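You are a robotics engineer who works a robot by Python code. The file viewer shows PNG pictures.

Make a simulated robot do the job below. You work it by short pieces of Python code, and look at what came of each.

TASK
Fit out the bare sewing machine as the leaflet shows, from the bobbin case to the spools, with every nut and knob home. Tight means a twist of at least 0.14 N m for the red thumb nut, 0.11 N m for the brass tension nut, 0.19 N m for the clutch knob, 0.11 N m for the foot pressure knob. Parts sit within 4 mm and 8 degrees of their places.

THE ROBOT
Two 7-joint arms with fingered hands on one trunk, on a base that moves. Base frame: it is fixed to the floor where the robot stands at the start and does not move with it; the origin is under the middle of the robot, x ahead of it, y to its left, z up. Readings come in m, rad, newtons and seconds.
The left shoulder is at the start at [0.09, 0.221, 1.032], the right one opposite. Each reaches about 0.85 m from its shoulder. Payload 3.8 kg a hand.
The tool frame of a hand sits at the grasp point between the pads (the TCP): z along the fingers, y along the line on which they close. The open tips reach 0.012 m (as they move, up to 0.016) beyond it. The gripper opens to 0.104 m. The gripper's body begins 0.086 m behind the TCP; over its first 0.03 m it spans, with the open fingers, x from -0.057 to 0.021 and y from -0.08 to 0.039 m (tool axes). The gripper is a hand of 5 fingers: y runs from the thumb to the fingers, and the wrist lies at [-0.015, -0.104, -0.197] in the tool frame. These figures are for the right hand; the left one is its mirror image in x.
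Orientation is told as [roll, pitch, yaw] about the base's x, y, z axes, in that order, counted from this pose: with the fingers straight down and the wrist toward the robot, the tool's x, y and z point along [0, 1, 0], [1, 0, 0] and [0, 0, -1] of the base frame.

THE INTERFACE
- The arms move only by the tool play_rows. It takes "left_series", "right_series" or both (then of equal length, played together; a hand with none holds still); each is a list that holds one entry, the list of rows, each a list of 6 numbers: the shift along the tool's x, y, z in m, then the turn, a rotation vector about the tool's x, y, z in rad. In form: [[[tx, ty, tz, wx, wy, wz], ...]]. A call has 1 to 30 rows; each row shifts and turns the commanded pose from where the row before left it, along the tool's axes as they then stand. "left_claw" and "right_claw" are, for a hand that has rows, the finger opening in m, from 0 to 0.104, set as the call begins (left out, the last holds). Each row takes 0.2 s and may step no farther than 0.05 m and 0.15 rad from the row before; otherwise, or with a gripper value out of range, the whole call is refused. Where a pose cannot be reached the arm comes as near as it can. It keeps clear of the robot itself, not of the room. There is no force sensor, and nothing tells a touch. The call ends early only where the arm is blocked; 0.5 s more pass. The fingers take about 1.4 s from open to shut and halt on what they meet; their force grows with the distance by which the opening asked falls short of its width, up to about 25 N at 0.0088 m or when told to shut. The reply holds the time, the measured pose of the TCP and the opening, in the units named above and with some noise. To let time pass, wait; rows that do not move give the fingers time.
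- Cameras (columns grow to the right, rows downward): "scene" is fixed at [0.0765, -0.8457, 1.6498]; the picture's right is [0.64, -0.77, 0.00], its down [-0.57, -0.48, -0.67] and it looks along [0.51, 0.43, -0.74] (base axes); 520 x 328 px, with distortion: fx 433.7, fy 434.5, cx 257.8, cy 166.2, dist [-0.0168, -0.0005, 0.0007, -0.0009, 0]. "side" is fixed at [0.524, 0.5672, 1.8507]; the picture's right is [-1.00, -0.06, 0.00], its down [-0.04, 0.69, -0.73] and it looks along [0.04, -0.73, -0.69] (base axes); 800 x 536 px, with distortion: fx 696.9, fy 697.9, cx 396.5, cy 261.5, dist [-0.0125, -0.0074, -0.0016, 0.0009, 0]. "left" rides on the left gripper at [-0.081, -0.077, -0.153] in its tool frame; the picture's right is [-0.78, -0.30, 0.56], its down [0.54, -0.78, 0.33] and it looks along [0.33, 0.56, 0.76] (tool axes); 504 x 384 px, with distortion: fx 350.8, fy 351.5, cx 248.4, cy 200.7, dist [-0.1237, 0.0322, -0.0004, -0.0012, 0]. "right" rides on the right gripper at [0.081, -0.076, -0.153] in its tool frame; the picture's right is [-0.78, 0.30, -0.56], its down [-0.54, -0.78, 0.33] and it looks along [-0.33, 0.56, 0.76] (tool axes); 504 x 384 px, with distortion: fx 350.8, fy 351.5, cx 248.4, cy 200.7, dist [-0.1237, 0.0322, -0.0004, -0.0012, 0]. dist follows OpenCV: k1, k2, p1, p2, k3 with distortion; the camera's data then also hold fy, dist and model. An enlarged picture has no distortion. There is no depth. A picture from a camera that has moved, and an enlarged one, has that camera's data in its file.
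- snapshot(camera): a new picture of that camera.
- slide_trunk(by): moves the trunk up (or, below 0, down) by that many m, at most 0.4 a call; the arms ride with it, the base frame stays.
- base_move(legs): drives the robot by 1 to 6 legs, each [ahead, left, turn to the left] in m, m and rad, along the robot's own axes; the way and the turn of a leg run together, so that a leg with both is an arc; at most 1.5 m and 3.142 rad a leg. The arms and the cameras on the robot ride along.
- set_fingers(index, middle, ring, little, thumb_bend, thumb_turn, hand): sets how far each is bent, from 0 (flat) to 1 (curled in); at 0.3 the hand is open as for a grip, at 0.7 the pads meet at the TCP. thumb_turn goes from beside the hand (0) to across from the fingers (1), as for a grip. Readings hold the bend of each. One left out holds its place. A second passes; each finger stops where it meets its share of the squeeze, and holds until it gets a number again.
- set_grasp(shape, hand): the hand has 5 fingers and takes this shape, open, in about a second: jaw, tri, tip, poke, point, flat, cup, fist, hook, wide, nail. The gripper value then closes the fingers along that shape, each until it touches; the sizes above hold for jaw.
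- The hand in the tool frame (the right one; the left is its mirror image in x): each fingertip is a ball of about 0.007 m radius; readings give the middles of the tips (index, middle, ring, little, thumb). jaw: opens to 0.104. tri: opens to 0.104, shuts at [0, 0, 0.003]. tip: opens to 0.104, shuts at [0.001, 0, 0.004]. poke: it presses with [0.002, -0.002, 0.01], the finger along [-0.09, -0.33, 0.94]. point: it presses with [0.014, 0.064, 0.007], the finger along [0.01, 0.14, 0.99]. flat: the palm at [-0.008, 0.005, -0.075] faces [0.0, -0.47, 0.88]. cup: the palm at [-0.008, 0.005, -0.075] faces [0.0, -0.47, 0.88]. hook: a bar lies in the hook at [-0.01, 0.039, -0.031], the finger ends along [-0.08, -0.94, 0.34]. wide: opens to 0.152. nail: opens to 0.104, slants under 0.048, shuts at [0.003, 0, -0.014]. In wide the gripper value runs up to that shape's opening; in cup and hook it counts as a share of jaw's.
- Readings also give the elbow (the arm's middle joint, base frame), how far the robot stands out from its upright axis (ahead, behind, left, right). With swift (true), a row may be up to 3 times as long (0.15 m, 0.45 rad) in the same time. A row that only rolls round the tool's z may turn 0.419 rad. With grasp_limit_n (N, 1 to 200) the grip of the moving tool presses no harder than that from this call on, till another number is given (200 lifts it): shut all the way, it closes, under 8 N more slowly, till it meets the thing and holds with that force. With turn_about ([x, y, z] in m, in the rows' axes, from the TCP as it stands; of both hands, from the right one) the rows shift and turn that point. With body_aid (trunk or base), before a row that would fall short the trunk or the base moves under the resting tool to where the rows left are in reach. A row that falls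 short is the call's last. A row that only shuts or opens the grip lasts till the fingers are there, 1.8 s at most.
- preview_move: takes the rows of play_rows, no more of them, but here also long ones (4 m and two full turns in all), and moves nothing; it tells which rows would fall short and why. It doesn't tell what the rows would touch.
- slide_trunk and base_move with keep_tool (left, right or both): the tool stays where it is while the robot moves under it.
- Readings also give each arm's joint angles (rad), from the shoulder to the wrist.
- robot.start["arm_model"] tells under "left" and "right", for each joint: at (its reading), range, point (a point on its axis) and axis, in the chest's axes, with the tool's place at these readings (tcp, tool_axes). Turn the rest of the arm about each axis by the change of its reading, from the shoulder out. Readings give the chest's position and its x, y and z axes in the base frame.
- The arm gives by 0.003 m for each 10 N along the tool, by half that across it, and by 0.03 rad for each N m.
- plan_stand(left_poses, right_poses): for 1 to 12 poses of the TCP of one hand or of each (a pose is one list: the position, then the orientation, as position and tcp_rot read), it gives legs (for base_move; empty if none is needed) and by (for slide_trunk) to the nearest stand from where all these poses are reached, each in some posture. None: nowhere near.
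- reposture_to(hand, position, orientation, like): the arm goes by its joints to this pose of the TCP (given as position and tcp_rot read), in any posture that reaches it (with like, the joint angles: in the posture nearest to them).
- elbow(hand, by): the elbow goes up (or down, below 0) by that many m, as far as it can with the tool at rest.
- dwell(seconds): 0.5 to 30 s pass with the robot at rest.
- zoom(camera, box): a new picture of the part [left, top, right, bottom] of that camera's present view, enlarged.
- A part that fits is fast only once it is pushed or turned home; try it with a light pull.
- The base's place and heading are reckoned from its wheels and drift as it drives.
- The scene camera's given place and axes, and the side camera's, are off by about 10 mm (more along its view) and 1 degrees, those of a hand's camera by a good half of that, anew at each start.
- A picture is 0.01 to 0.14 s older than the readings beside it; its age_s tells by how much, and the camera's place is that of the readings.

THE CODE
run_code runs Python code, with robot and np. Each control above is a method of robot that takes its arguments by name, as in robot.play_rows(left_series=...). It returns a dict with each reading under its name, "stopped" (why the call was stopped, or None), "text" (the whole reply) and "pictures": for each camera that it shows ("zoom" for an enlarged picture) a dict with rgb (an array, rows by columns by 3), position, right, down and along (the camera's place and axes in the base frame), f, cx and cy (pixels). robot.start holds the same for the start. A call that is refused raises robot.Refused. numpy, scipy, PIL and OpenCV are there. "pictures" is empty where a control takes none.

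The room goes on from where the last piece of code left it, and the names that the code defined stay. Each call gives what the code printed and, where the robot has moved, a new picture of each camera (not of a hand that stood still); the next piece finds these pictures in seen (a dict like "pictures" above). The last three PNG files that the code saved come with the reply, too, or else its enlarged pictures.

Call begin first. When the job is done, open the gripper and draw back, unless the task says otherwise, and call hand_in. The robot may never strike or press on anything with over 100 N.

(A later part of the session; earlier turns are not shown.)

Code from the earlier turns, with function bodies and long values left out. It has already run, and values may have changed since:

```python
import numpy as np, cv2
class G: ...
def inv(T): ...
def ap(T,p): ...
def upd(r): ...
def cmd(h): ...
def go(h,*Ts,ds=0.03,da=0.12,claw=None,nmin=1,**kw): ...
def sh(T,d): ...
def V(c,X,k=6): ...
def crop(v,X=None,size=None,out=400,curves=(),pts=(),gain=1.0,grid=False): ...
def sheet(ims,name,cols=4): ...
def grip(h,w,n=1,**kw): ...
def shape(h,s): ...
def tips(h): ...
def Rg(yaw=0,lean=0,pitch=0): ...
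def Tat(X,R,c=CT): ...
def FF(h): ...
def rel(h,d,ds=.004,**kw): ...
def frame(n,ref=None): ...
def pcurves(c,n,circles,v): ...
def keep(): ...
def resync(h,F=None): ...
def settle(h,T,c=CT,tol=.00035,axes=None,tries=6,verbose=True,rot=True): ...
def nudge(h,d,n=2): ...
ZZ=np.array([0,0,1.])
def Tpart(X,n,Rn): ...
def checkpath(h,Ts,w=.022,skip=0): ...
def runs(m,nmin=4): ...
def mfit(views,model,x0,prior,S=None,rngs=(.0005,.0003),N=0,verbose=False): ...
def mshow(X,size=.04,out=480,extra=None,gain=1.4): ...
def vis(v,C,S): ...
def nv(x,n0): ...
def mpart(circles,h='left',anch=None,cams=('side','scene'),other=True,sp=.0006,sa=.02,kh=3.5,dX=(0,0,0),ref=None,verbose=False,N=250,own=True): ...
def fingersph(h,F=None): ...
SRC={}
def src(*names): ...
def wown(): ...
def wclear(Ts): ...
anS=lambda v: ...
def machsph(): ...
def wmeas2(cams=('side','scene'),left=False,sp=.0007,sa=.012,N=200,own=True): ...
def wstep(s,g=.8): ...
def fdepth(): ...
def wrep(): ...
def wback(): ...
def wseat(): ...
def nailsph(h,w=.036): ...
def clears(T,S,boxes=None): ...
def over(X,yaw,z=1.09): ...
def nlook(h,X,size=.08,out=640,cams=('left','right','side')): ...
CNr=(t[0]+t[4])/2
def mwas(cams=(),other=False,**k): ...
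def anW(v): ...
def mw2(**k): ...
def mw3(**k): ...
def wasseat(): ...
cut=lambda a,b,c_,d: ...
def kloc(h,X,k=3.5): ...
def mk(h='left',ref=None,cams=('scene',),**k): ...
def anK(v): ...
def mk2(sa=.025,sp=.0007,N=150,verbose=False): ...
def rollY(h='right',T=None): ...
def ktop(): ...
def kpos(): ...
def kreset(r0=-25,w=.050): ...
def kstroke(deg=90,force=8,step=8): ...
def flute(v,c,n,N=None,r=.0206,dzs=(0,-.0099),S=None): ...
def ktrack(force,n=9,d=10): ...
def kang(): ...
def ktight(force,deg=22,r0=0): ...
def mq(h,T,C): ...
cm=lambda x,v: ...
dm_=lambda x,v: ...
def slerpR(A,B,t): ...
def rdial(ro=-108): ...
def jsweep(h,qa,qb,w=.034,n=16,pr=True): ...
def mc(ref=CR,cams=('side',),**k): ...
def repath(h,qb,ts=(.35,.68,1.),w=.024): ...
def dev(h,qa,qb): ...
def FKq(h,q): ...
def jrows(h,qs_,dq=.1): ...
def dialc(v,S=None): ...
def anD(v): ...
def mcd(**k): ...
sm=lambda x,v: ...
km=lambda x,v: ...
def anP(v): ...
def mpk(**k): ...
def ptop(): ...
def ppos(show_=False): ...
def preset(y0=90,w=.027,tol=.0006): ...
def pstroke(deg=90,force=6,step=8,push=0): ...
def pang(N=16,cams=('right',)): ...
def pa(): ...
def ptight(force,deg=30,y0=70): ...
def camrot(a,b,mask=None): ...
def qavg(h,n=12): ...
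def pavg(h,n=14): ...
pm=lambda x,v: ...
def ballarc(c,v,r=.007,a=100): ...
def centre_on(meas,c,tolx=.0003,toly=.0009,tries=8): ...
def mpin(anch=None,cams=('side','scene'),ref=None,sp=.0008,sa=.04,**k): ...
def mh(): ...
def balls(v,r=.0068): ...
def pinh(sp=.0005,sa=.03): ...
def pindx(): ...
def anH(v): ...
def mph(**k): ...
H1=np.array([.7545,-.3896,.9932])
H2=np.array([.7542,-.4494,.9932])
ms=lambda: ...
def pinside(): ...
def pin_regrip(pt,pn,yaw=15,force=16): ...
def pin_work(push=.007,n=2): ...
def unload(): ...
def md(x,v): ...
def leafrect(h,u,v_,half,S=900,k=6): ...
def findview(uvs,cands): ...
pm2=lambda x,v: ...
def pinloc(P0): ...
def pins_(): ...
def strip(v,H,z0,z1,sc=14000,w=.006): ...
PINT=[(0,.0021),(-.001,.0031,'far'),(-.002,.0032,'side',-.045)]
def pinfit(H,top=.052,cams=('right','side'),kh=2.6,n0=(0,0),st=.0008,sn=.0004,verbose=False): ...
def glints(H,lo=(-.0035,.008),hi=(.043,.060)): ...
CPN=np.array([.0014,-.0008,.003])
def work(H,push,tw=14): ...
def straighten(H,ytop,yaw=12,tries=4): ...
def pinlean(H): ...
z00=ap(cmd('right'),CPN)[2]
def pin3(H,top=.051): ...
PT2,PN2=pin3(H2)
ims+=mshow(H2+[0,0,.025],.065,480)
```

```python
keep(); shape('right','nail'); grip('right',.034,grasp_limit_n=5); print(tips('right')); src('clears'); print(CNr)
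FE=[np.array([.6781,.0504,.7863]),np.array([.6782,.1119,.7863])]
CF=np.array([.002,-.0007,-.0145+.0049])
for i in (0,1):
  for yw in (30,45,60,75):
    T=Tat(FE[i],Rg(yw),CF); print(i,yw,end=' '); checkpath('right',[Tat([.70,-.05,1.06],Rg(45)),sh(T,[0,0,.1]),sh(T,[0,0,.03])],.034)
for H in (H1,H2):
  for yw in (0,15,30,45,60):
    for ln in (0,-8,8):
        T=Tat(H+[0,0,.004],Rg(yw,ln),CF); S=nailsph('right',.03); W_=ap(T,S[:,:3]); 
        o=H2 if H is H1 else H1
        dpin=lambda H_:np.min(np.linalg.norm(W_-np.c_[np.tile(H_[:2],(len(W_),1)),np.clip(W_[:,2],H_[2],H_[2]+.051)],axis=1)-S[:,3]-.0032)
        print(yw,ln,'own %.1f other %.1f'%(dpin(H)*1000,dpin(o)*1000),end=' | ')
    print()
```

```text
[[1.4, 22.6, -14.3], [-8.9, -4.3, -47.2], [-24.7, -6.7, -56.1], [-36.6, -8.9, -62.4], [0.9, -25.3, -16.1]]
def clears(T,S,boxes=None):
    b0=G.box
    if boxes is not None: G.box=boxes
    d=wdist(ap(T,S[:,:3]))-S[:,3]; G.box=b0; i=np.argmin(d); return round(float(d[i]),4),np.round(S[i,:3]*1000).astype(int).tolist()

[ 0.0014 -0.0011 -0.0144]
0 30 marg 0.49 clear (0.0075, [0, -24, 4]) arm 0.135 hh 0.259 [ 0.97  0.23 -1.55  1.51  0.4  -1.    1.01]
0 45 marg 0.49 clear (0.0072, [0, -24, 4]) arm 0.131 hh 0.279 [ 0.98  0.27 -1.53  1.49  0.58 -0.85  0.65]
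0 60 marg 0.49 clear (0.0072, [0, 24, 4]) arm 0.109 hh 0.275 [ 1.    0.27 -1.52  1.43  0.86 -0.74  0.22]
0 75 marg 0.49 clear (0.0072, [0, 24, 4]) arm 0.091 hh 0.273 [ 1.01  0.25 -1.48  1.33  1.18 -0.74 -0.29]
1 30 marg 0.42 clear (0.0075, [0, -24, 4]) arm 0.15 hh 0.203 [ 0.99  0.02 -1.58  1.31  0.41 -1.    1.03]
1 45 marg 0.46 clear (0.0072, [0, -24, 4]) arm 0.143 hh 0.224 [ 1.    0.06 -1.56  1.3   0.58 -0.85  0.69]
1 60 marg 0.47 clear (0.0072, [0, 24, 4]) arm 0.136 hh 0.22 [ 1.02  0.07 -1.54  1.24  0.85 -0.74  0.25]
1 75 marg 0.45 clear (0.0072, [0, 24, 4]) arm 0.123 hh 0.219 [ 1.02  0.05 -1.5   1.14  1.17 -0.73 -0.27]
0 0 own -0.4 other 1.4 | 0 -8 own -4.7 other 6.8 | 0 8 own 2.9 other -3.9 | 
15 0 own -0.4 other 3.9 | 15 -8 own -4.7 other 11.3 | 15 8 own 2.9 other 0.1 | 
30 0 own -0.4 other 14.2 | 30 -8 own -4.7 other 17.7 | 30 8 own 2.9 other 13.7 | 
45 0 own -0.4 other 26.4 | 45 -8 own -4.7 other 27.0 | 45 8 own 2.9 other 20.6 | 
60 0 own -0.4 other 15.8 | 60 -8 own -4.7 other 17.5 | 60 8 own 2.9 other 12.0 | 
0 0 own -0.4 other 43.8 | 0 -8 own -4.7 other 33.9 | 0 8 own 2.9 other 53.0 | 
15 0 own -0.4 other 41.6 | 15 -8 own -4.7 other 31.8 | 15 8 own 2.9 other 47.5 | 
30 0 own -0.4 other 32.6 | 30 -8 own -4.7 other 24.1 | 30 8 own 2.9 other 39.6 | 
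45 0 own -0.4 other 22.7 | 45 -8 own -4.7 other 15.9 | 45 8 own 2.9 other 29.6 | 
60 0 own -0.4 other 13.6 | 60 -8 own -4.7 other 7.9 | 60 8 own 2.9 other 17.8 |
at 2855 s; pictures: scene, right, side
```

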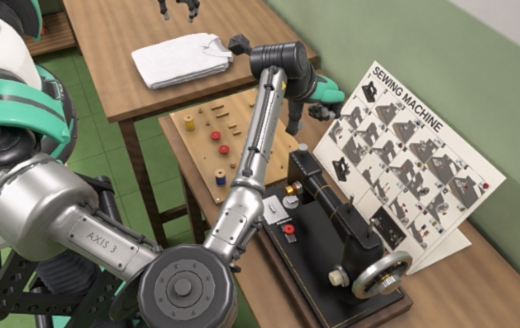

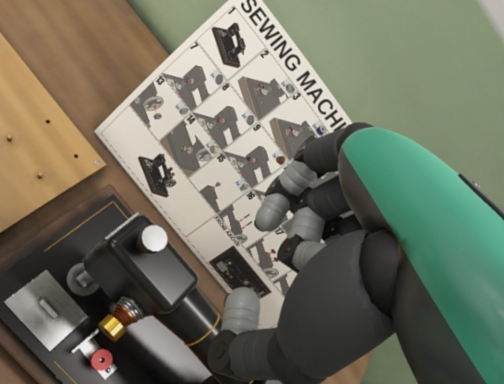

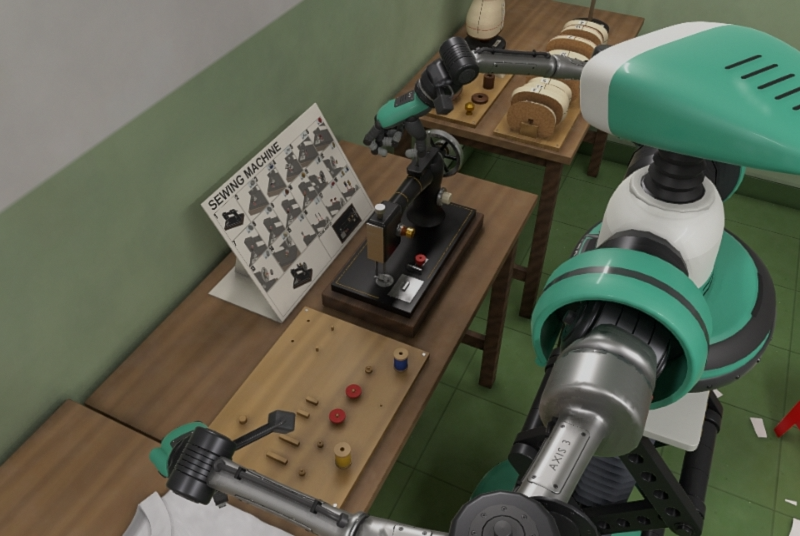

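```python
T=Tat(FE[0],Rg(50,5),CF)
rt=[Tat([.70,-.05,1.06],Rg(45)),sh(T,[0,0,.1]),sh(T,[0,0,.025])]; go('right',*rt)
fm=lambda x,v:pcurves(x[:3],ZZ,[(0,x[3]),(-x[4],x[3],'near'),(0,x[5])],v)
S=fingersph('right'); vs=[V('right',FE[0],3.2),V('side',FE[0]),V('scene',FE[0])]; ims=[]
for vv in (vs[:1],vs[1:2]):
    x=mfit(vv,fm,np.r_[FE[0],.0149,.003,.0038],[.0008,.0008,.0001,.0002,.0004,.0002],S,N=300,verbose=True); ims+=mshow(FE[0],.06,600,gain=1.1)
ims.append(crop(V('right',FE[1],4),FE[1],.06,600)); sheet(ims,'a.png')
```

```text
fit [0.6775 0.0497 0.7863 0.0148 0.0029 0.0038] [(151, 165, 0.02)]
  fit [0.6781 0.0504 0.7864 0.0149 0.0028 0.0038] [(157, 180, 0.03)]
at 2859 s; pictures: scene, right, side, a.png
```

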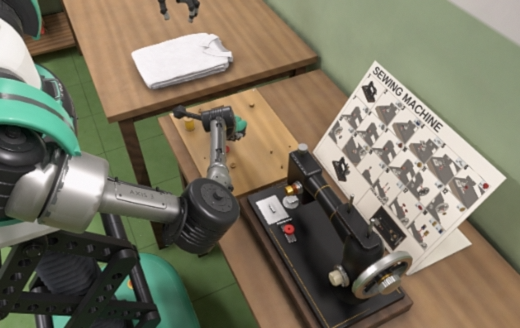

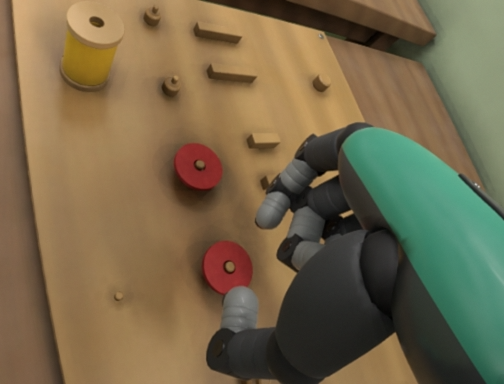

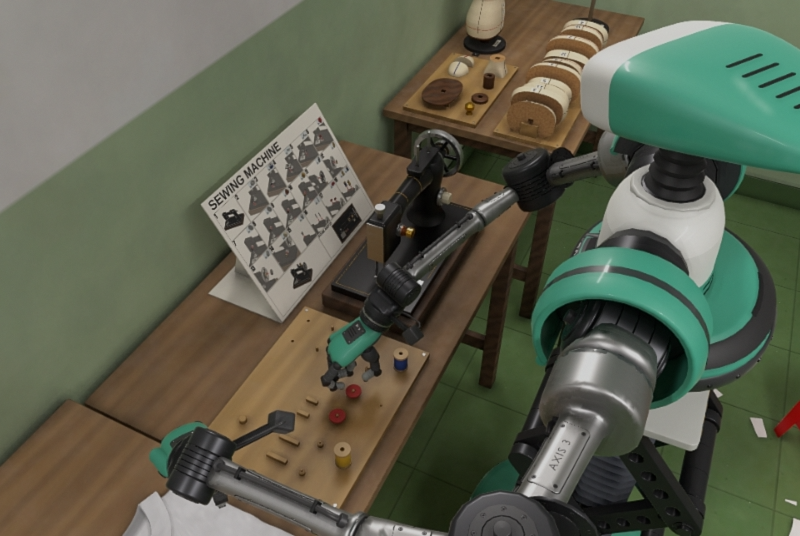

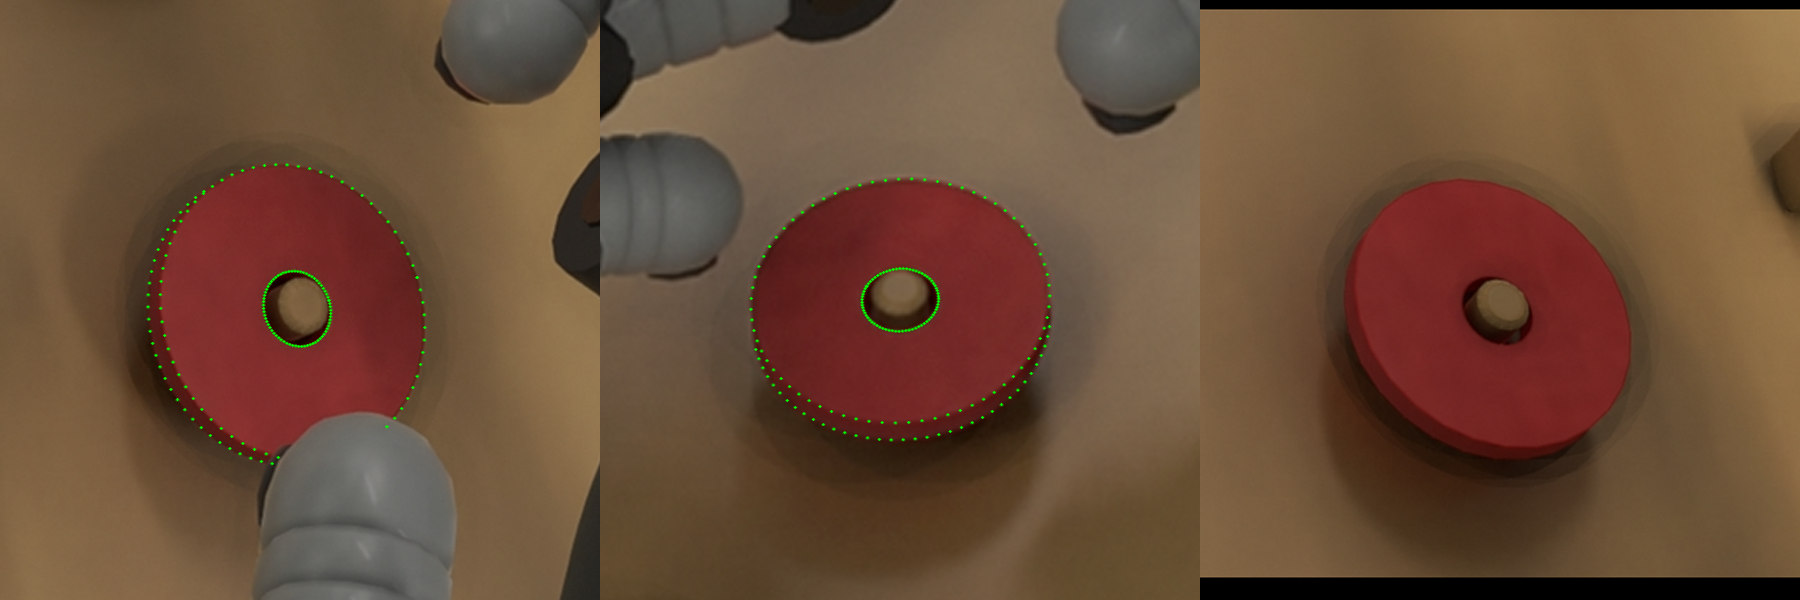

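```python
FELT=[(0,.0149),(-.0029,.0149,'near'),(0,.0038)]
CF=np.array([.0014,-.0011,-.0148+.0043])
def feltloc(P0):
    v=V('right',P0,3.0); S=fingersph('right',v['F'])
    x=mfit([v],lambda x,v:pcurves(np.r_[x[:2],P0[2]],ZZ,FELT,v),P0[:2],[.001,.001],S,N=200); x=np.r_[x,P0[2]]
    t=ap(inv(v['F']),x); print('in hand',np.round(t*1000,2)); return x,t,v
def felt_down(P0,yaw=50):
    T=Tat(P0,Rg(yaw,5),CF)
    go('right',sh(T,[0,0,.010]),ds=.005); settle('right',sh(T,[0,0,.010]),c=CF,tol=.0007,tries=3)
    go('right',T,ds=.004); settle('right',T,c=CF,tol=.0005,tries=4)
    for k in range(6):
        x,t,v=feltloc(P0); e=t-CF
        if abs(e[0])<.0004*(1+.1*k) and abs(e[1])<.0008 and abs(e[2])<.0006: return True
        nudge('right',cmd('right')[:3,:3]@e*.75)
    return False
FE[0]=np.array([.6777,.0499,.7863]); print(felt_down(FE[0])); print(tips('right'))
sheet(mshow(FE[0],.07,640,gain=1.2)+[crop(V('side',FE[0]),FE[0],.07,640,gain=1.2)],'a.png')
```

```text
settled 0 [-0.36 -0.3   0.39] [-0.02 -0.37 -0.03]
settled 4 [-0.78  0.37  0.  ] [ 0.2   0.03 -0.08]
in hand [  1.44  -1.15 -10.49]
True
[[1.7, 24.4, -14.0], [-9.4, -3.8, -47.4], [-24.9, -7.0, -55.3], [-36.7, -8.6, -62.2], [2.2, -25.2, -14.2]]
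at 2863 s; pictures: scene, right, side, a.png
```

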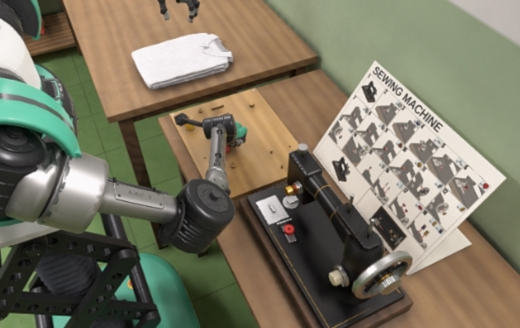

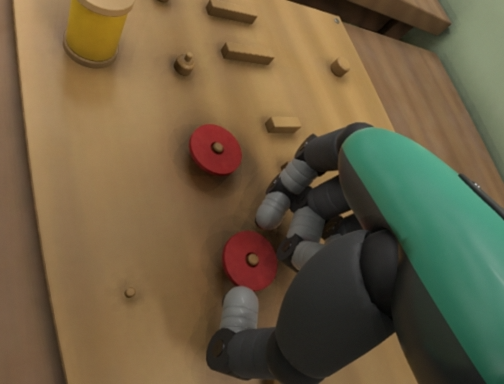

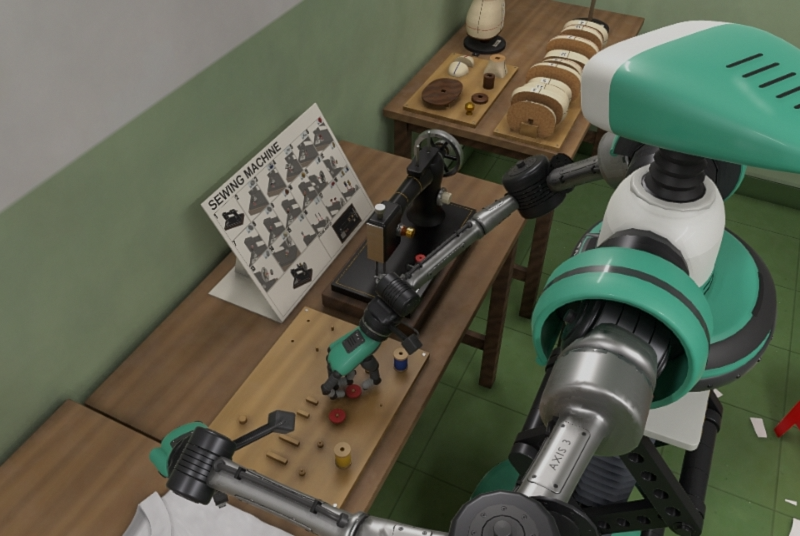

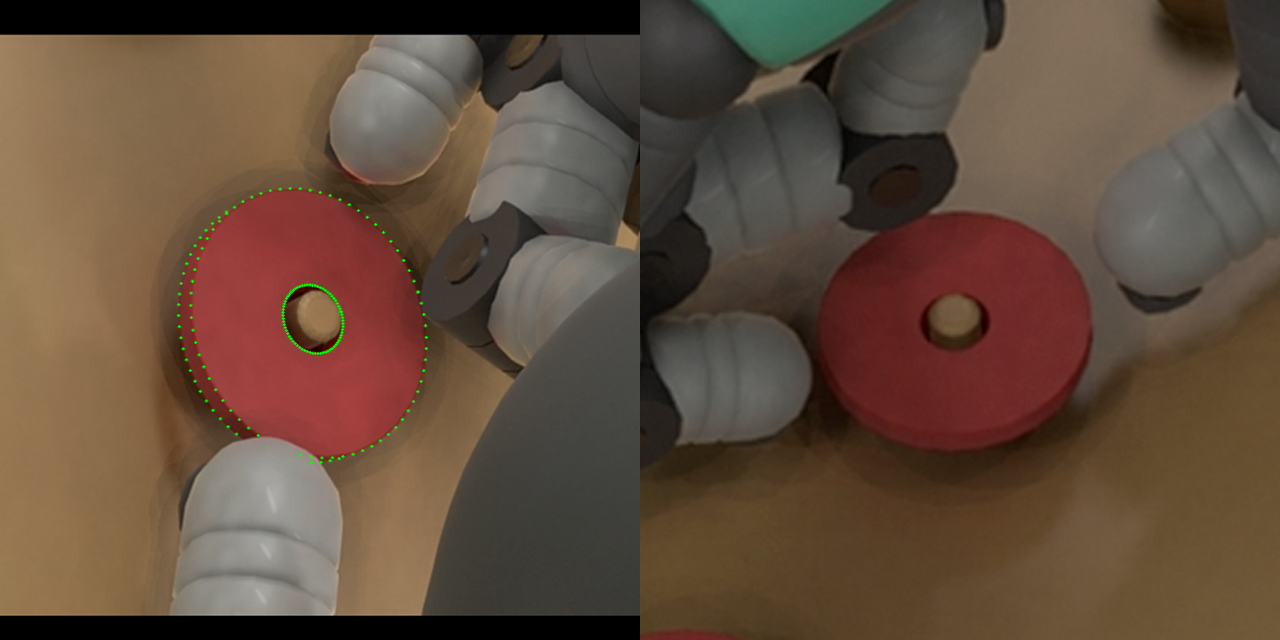

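```python
def mfe(anch=None,cams=('side',),ref=None,sp=.0006,sa=.04,**k):
    return mpart(FELT,'right',anch,cams=cams,other=False,ref=ref,kh=2.8,N=300,sp=sp,sa=sa,**k)
resync('right'); grip('right',0.0,grasp_limit_n=5); upd(robot.dwell(seconds=.5)); print(G.r['right_grip_width'],tips('right'))
F=FF('right'); G.ch=ap(inv(F),FE[0]); G.nh=F[:3,:3].T@ZZ
c,n=mfe(ref=FE[0],verbose=True); print(np.round(G.nh,3))
sheet(mshow(FE[0],.06,640,gain=1.2),'a.png')
```

```text
0.0243 [[1.5, 19.2, -14.2], [-9.3, -4.7, -55.0], [-25.0, -6.4, -62.3], [-35.2, -7.0, -68.1], [2.1, -21.0, -15.6]]
  fit [ 0.6767  0.0503  0.7858 -0.0004 -0.0001] [(138, 149, 0.03), (22, 92, 0.34)]
  rel [-1.    0.38 -0.47] n [-0.02  -0.007  1.   ] inhand [ 1.5 -1.1 -9.9] 0.0243
[ 0.101 -0.015 -0.995]
at 2864 s; pictures: scene, right, side, a.png
```

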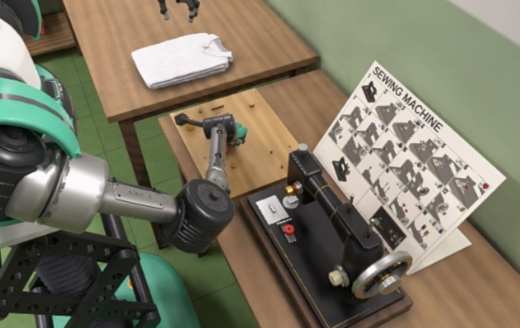

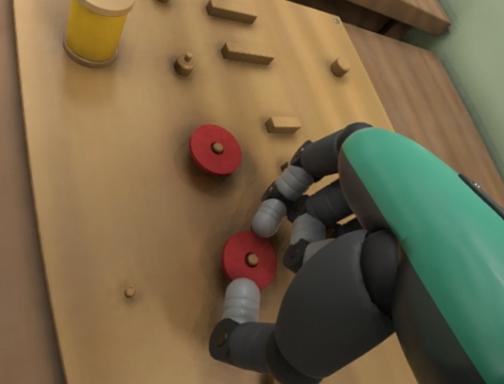

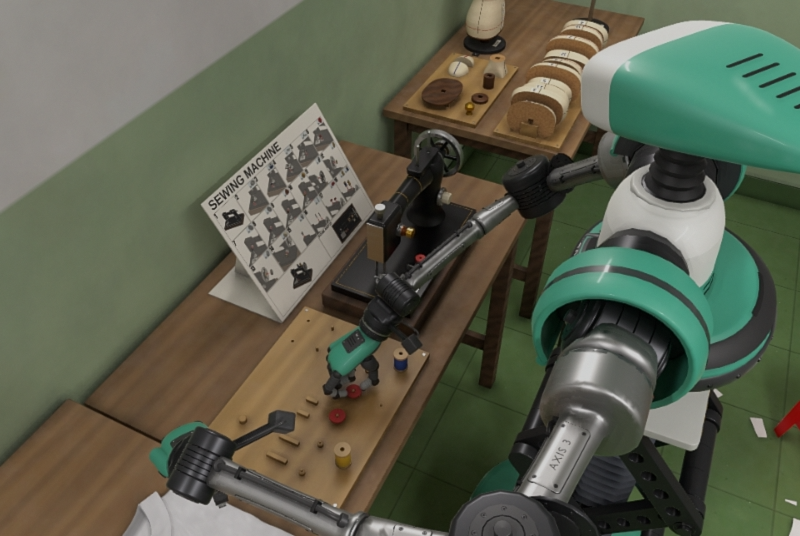

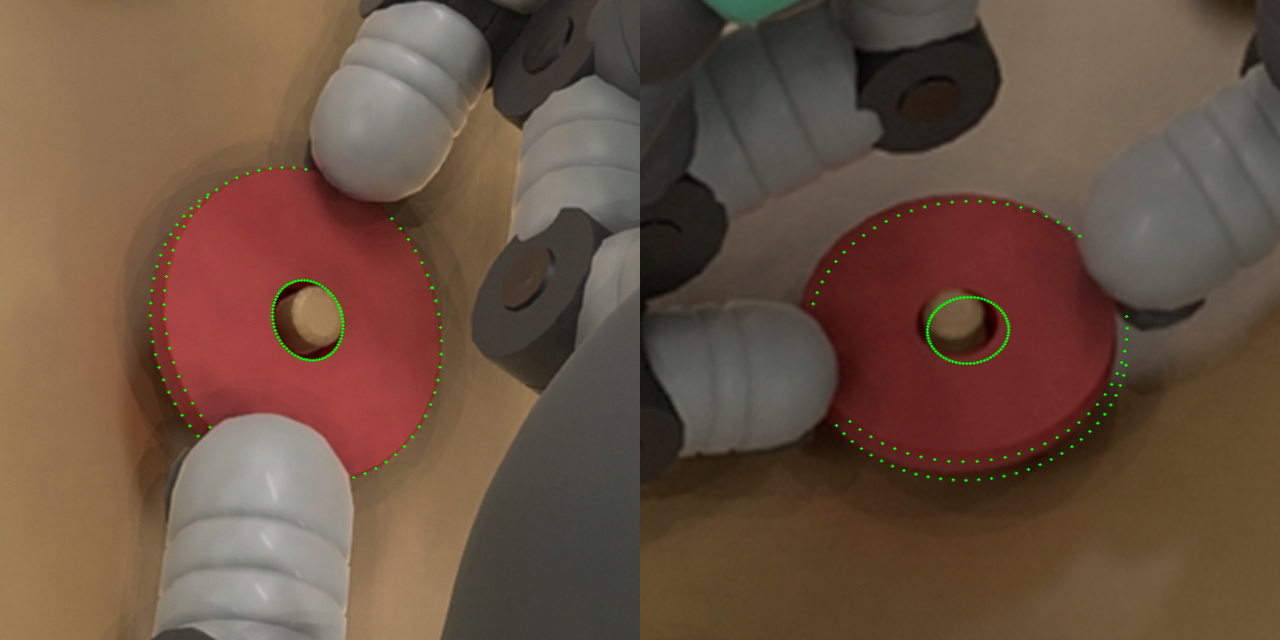

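```python
rel('right',[0,0,.0025],ds=.0013); ims=[]
c,n=mfe(ref=FE[0],cams=()); print(np.round(G.nh,3)); ims+=mshow(FE[0],.06,480,gain=1.2); ch0=G.ch.copy(); nh0=G.nh.copy()
upd(robot.dwell(seconds=4)); c,n=mfe(ref=FE[0],cams=()); print(np.round(G.nh,3),tips('right')[0],tips('right')[4]); ims+=mshow(FE[0],.06,480,gain=1.2)
ims.append(crop(V('side',FE[0]),FE[0],.06,480,gain=1.2)); sheet(ims,'a.png')
```

```text
rel [-0.16  0.51  1.69] n [-0.025 -0.02   0.999] inhand [ 1.5 -1.2 -9.7] 0.0244
[ 0.096 -0.03  -0.995]
  rel [-0.01  0.29  1.58] n [-0.025 -0.022  0.999] inhand [ 1.5 -1.2 -9.7] 0.0244
[ 0.095 -0.031 -0.995] [1.5, 19.2, -14.2] [3.7, -21.1, -14.7]
at 2869 s; pictures: scene, side, a.png
```

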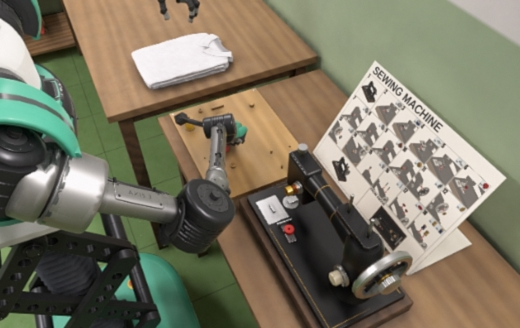

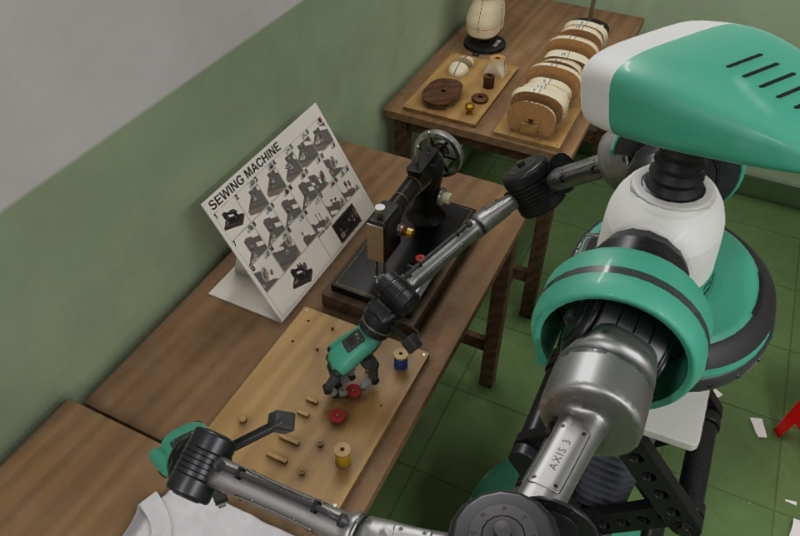

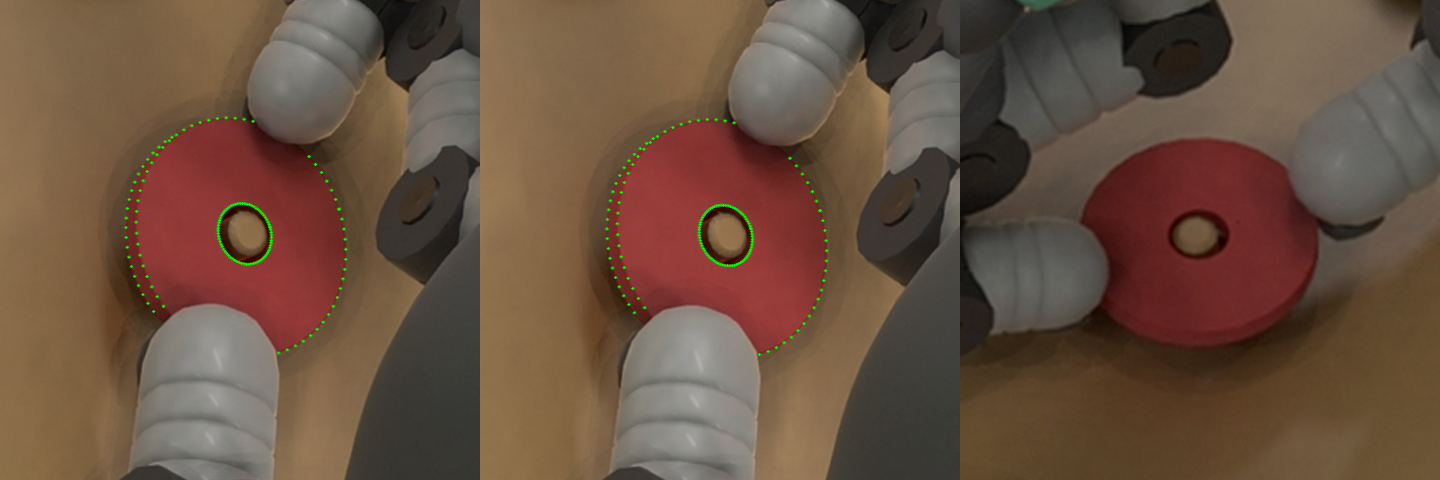

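```python
rel('right',[0,0,.008],ds=.002); upd(robot.dwell(seconds=2)); ch0=G.ch.copy(); nh0=G.nh.copy()
c,n=mfe(ref=FE[0],cams=()); print(np.round(G.nh,3))
G.PT=PT2; G.PN=PN2
def anT(v):
    S=fingersph('right'); F=FF('right'); c=ap(F,G.ch); n=F[:3,:3]@G.nh; B=frame(n)
    S=np.vstack([S]+[np.r_[c-n*.0015+B[:,0]*r*np.cos(a)+B[:,1]*r*np.sin(a),.004] for r in (.0065,.0115) for a in np.arange(0,6.28,.35)]+[np.r_[c,.004]])
    return [C[i:j] for C in pcurves(G.PT,G.PN,PINT,v) for i,j in runs(vis(v,C,S))]
if np.linalg.norm(G.ch-ch0)<.001 and np.linalg.norm(G.nh-nh0)<.1:
    Tq=Tpart(PT2+[0,0,.003+.012],ZZ,Rg(30,5))
    rt=[sh(cmd('right'),[0,0,.06]),Tat([.67,-.05,1.04],Rg(45,5),CF),Tat([.69,-.25,1.085],Rg(35,5),CF),Tat([.735,-.449,1.085],Rg(30,5),CF),sh(Tq,[0,0,.015]),Tq]
    checkpath('right',rt,.03); go('right',*rt,ds=.025)
    c,n=mfe(anT,ref=PT2,cams=('side','scene'),verbose=True); print(np.round(G.nh,3))
    sheet(mshow(PT2,.07,640,extra=anT,gain=1.2),'a.png')
```

```text
rel [-0.22  0.07 10.08] n [-0.018 -0.016  1.   ] inhand [  1.6  -1.2 -10.1] 0.0244
[ 0.093 -0.023 -0.995]
marg 0.4 clear (0.0078, [0, -22, 4]) arm 0.113 hh 0.291 [ 1.15  1.31 -1.02  1.54  1.74 -1.1  -0.36]
  anch right [-2.57  1.48 -1.38] 13 19
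  fit [ 0.7521 -0.4451  1.0599  0.0005  0.0017] [(91, 127, 0.09), (31, 81, 0.24)]
  rel [-2.27  2.38 15.41] n [0.03  0.09  0.995] inhand [  1.6  -1.1 -10.1] 0.0238
[ 0.153  0.044 -0.987]
at 2880 s; pictures: scene, right, side, a.png
```

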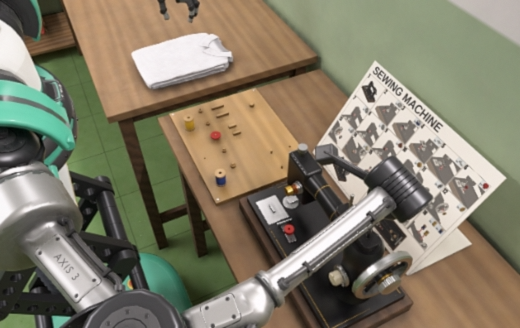

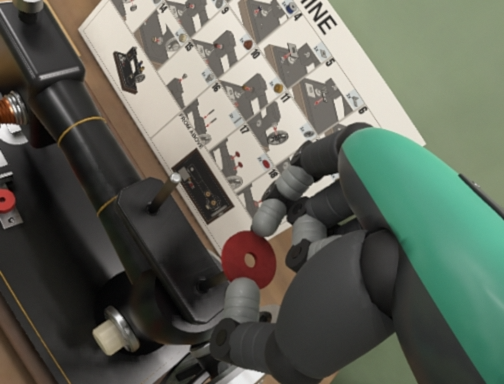

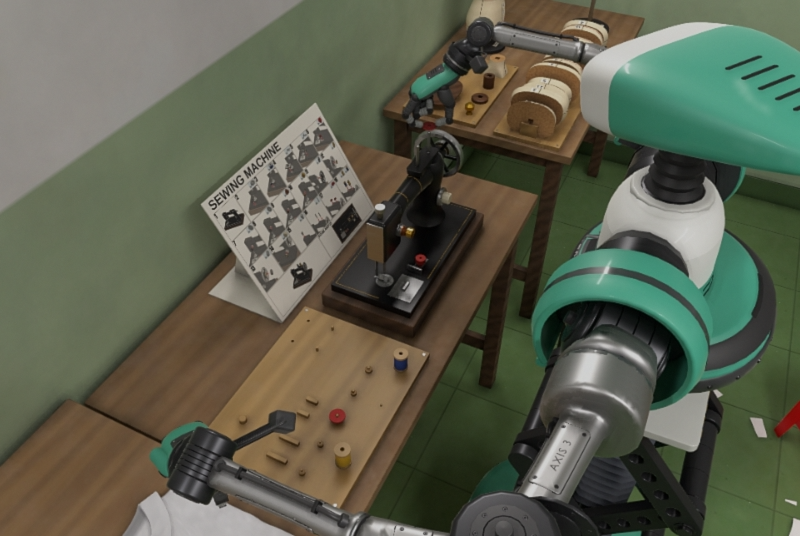

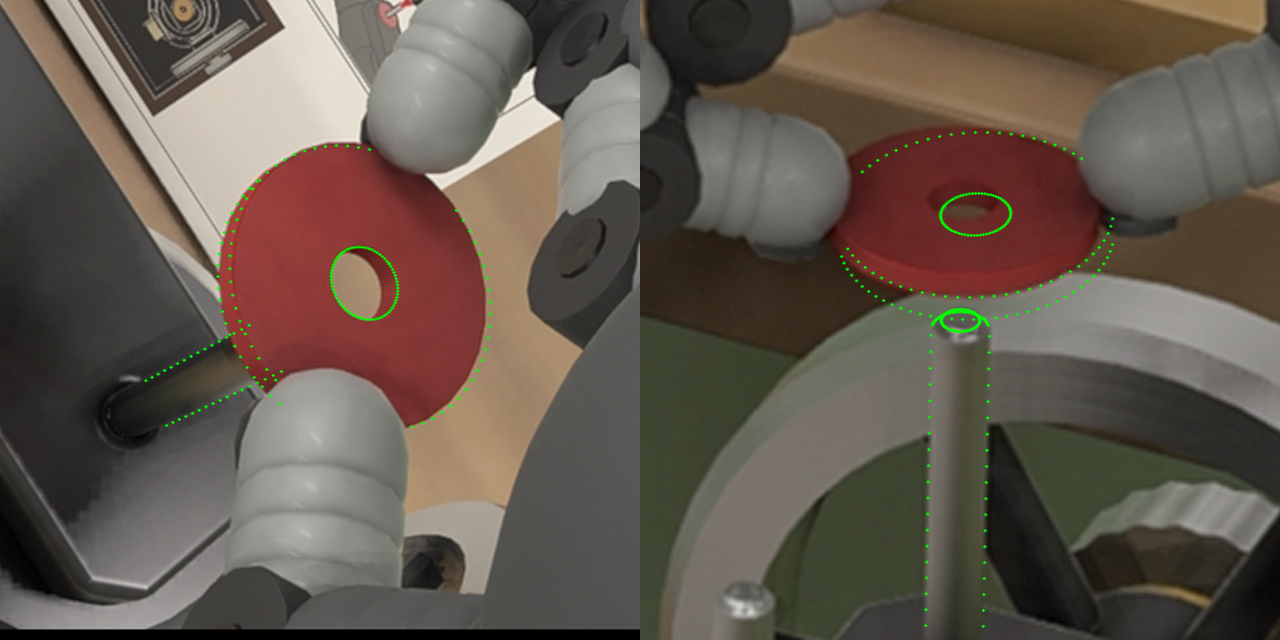

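```python
def partsph(c,n,r,L):
    B=frame(n); S=[]
    for dz in np.arange(.0015,L,.004):
        S+=[np.r_[c-n*dz+B[:,0]*q*np.cos(a)+B[:,1]*q*np.sin(a),.0042] for q in ((r-.0035,r-.009) if dz<.002 else (r-.0035,)) for a in np.arange(0,6.28,.3)]+[np.r_[c-n*dz,.005]]
    return np.array(S)
def relpin(model,L,r,kh=2.4,show_=False,sp=.0005,sa=.03,smodel=None):
    h='right'; H=G.H; X=ap(FF(h),G.ch); v=V(h,(X+H)/2*.5+X*.5,kh); F=v['F']; S=fingersph(h,F); n0=F[:3,:3]@G.nh; c0=ap(F,G.ch)
    d=c0-v['position']; d/=np.linalg.norm(d); B=frame(d)[:,:2]
    # part in the hand picture (depth held)
    x=mfit([v],lambda x,v:pcurves(c0+B@x[:2],nv(np.r_[0,0,0,x[2:4]],n0),model,v),[0,0,0,0],[sp]*2+[sa/50]*2,S,N=250); c=c0+B@x[:2]; n=nv(np.r_[0,0,0,x[2:4]],n0); cv1=G.m[1](x,v)
    G.ch=ap(inv(F),c); G.nh=F[:3,:3].T@n; G.c=c; G.n=n; m=c-n*L; SP=np.vstack([S,partsph(c,n,r,L)])
    e=np.cross(ZZ,d); e/=np.linalg.norm(e); Lp_=np.linalg.norm(G.PT-H)
    pf=lambda x:(H+e*x[0],(G.PT-H+e*x[1])/np.linalg.norm(G.PT-H+e*x[1]))
    x=mfit([v],lambda x,v:[np.vstack([C[:1]+(C[-1:]-C[:1])*t for t in np.linspace(0,1,50)]) for C in pcurves(pf(x)[0]+pf(x)[1]*Lp_,pf(x)[1],[(-.002,.0032,'side',-.046)],v)],[0,0],[.0009,.0008],SP,N=300); cv1+=G.m[1](x,v)
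    b,a=pf(x); top=b+a*Lp_; e1=np.cross(a,m-v['position']); e1/=np.linalg.norm(e1); r1=(m-top)@e1; nvis=sum(len(C) for C in G.m[1](x,v))
    # side picture
    w=V('side',(m+G.PT)/2); d2=c-w['position']; d2/=np.linalg.norm(d2); B2=frame(d2)[:,:2]
    x=mfit([w],lambda x,v:pcurves(c+B2@x[:2],nv(np.r_[0,0,0,x[2:4]],n),smodel or model,v),[0,0,0,0],[.0011]*2+[.0002]*2,S,N=350); m2=c+B2@x[:2]-nv(np.r_[0,0,0,x[2:4]],n)*L; cv2_=G.m[1](x,w)
    x=mfit([w],lambda x,v:pcurves(G.PT+B2@x[:2],(G.PT+B2@x[:2]-H)/np.linalg.norm(G.PT+B2@x[:2]-H),PINT,v),[0,0],[.0005]*2,SP,N=200); t2=G.PT+B2@x[:2]; cv2_+=G.m[1](x,w)
    A=np.vstack([e1,B2.T,ZZ*.35]); y=np.r_[r1,B2.T@(m2-t2),(m-G.PT)[2]*.35]; o=np.linalg.lstsq(A,y,rcond=None)[0]
    lat=o-G.PN*(o@G.PN)
    print('  mouth-top',np.round(o*1000,2),'lat',np.round(lat[:2]*1000,2),'raw',np.round((m-G.PT)*1000,1),'pin moved',np.round((top-G.PT)@e*1000,1),np.round(B2.T@(t2-G.PT)*1000,1),'n',np.round(n,3),'ch',np.round(G.ch*1000,1),nvis)
    G.ims=[crop(v,(m+G.PT)/2-ZZ*.005,.085,640,[np.repeat(np.vstack(cv1),2,0)],gain=1.3),crop(w,(m+G.PT)/2,.085,640,[np.repeat(np.vstack(cv2_),2,0)],gain=1.3)]
    return o
G.H=H2; G.ch=np.array([.0016,-.0012,-.0101]); G.nh=np.array([.093,-.023,-.995])
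o=relpin(FELT,.003,.0149); sheet(G.ims,'a.png')
```

```text
mouth-top [-0.76  2.5  13.74] lat [-0.81  1.97] raw [ 0.2  1.  13.8] pin moved -1.3 [-0.   0.2] n [ 0.016 -0.003  1.   ] ch [  1.7  -1.1 -10.1] 74
at 2880 s; pictures: a.png
```

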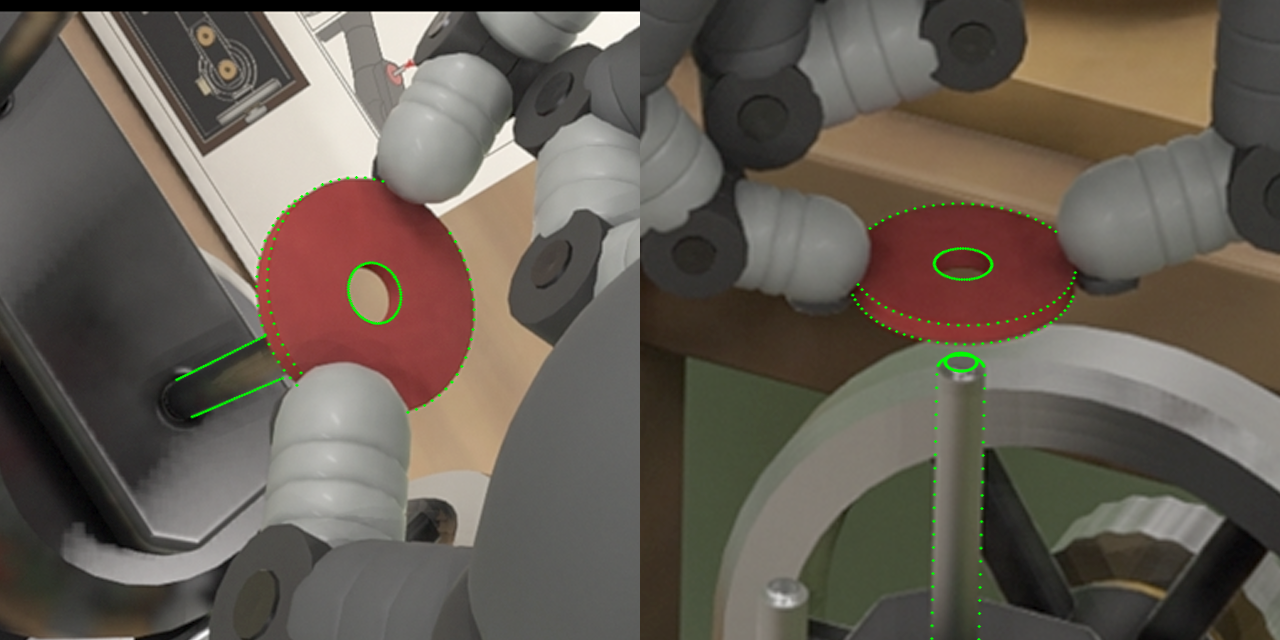

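```python
rel('right',-o*[.9,.9,0]+[0,0,.004-o[2]],ds=.002); o=relpin(FELT,.003,.0149)
for k in range(3):
    if np.linalg.norm(o[:2])<.0007: break
    nudge('right',-o*[.75,.75,0]); o=relpin(FELT,.003,.0149)
sheet(G.ims,'a.png')
```

```text
mouth-top [0.67 0.07 5.51] lat [ 0.65 -0.14] raw [ 1.3 -2.1  4.1] pin moved -2.1 [-0.2 -1. ] n [0.018 0.    1.   ] ch [  1.7  -1.2 -10.1] 58
at 2881 s; pictures: scene, right, side, a.png
```

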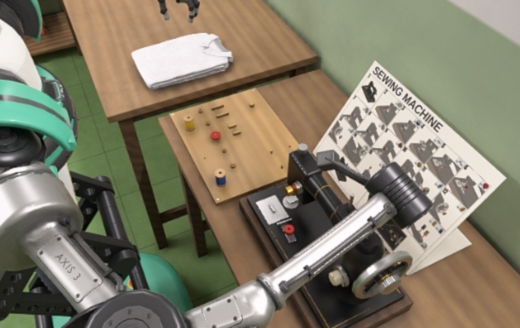

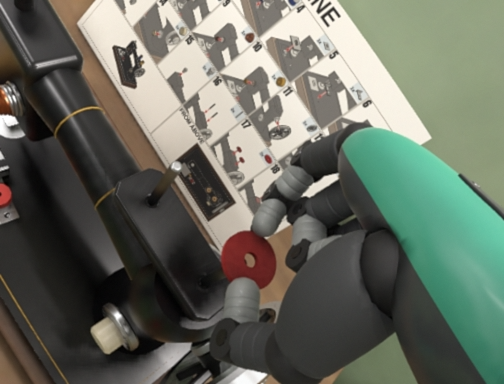

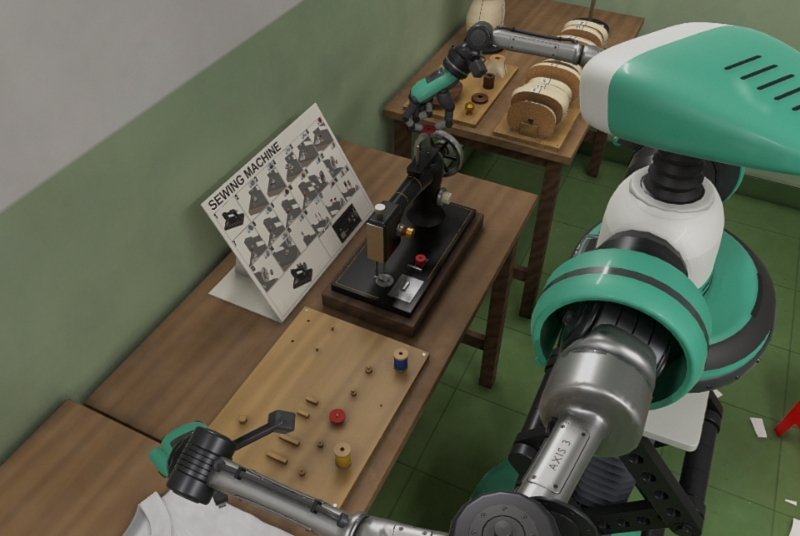

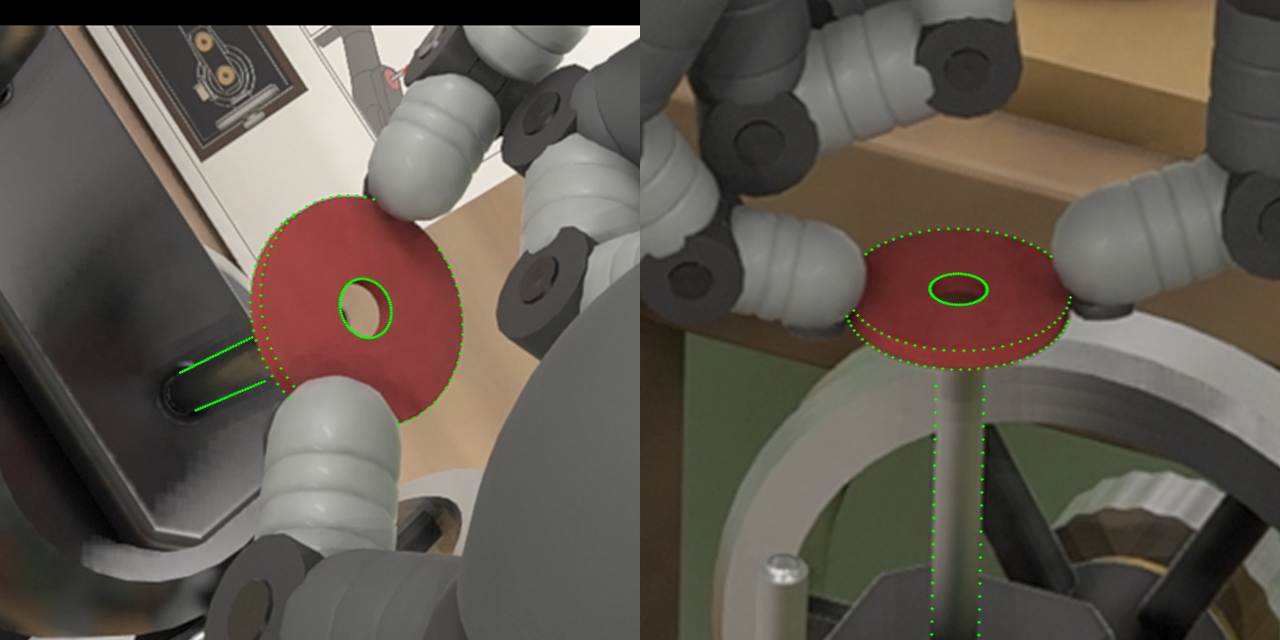

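```python
import inspect
s=SRC['relpin'] if 'SRC' in globals() and 'relpin' in SRC else None
def relpin(model,L,r,kh=2.4,sp=.0005,sa=.03,smodel=None):
    h='right'; H=G.H; X=ap(FF(h),G.ch); v=V(h,(X+H)/2*.5+X*.5,kh); F=v['F']; S=fingersph(h,F); n0=F[:3,:3]@G.nh; c0=ap(F,G.ch)
    d=c0-v['position']; d/=np.linalg.norm(d); B=frame(d)[:,:2]
    x=mfit([v],lambda x,v:pcurves(c0+B@x[:2],nv(np.r_[0,0,0,x[2:4]],n0),model,v),[0,0,0,0],[sp]*2+[sa/50]*2,S,N=250); c=c0+B@x[:2]; n=nv(np.r_[0,0,0,x[2:4]],n0); cv1=G.m[1](x,v)
    G.ch=ap(inv(F),c); G.nh=F[:3,:3].T@n; G.c=c; G.n=n; m=c-n*L; SP=np.vstack([S,partsph(c,n,r,L)])
    e=np.cross(ZZ,d); e/=np.linalg.norm(e); Lp_=np.linalg.norm(G.PT-H)
    pf=lambda x:(H+e*x[0],(G.PT-H+e*x[1])/np.linalg.norm(G.PT-H+e*x[1]))
    try:
        x=mfit([v],lambda x,v:[np.vstack([C[:1]+(C[-1:]-C[:1])*t for t in np.linspace(0,1,50)]) for C in pcurves(pf(x)[0]+pf(x)[1]*Lp_,pf(x)[1],[(-.002,.0032,'side',-.046)],v)],[0,0],[.0009,.0008],SP,N=300); cv1+=G.m[1](x,v); nvis=sum(len(C) for C in G.m[1](x,v))
    except Exception: x=np.zeros(2); nvis=0
    b,a=pf(x); top=b+a*Lp_; e1=np.cross(a,m-v['position']); e1/=np.linalg.norm(e1); r1=(m-top)@e1
    w=V('side',(m+G.PT)/2); d2=c-w['position']; d2/=np.linalg.norm(d2); eh=np.cross(ZZ,d2); eh/=np.linalg.norm(eh); B2=np.c_[eh,np.cross(d2,eh)]
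    x=mfit([w],lambda x,v:pcurves(c+B2@x[:2],nv(np.r_[0,0,0,x[2:4]],n),smodel or model,v),[0,0,0,0],[.0011]*2+[.0002]*2,S,N=350); m2=c+B2@x[:2]-nv(np.r_[0,0,0,x[2:4]],n)*L; cv2_=G.m[1](x,w)
    sv=1. if vis(w,G.PT[None].copy(),SP)[0] else 0.; tp=lambda x:G.PT+B2@[x[0],x[1]*sv]
    try: x=mfit([w],lambda x,v:pcurves(tp(x),(tp(x)-H)/np.linalg.norm(tp(x)-H),PINT,v),[0,0],[.0005]*2,SP,N=200); cv2_+=G.m[1](x,w)
    except Exception: x=np.zeros(2)
    t2=tp(x)
    A=np.vstack([e1*min(1,nvis/60),B2.T,ZZ*.35]); y=np.r_[r1*min(1,nvis/60),B2.T@(m2-t2),(m-G.PT)[2]*.35]; o=np.linalg.lstsq(A,y,rcond=None)[0]
    lat=o-G.PN*(o@G.PN); G.lat=lat
    print('  mouth-top',np.round(o*1000,2),'lat',np.round(lat[:2]*1000,2),'raw',np.round((m-G.PT)*1000,1),'pin moved',np.round((top-G.PT)@e*1000,1),np.round(B2.T@(t2-G.PT)*1000,1),'n',np.round(n,3),'ch',np.round(G.ch*1000,1),nvis)
    G.ims=[crop(v,(m+G.PT)/2-ZZ*.005,.085,640,[np.repeat(np.vstack(cv1),2,0)],gain=1.3),crop(w,(m+G.PT)/2,.085,640,[np.repeat(np.vstack(cv2_),2,0)],gain=1.3)]
    return o
rel('right',[-.0005,0,-.003],ds=.001); o=relpin(FELT,.003,.0149)
sheet(G.ims+[crop(V('right',G.c,6),G.c,.022,640,gain=1.3)],'a.png')
```

```text
mouth-top [0.33 0.54 1.79] lat [0.32 0.47] raw [ 1.3 -2.   1.2] pin moved -2.3 [-0.  0.] n [0.019 0.001 1.   ] ch [  1.7  -1.2 -10.1] 53
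at 2882 s; pictures: scene, side, a.png
```

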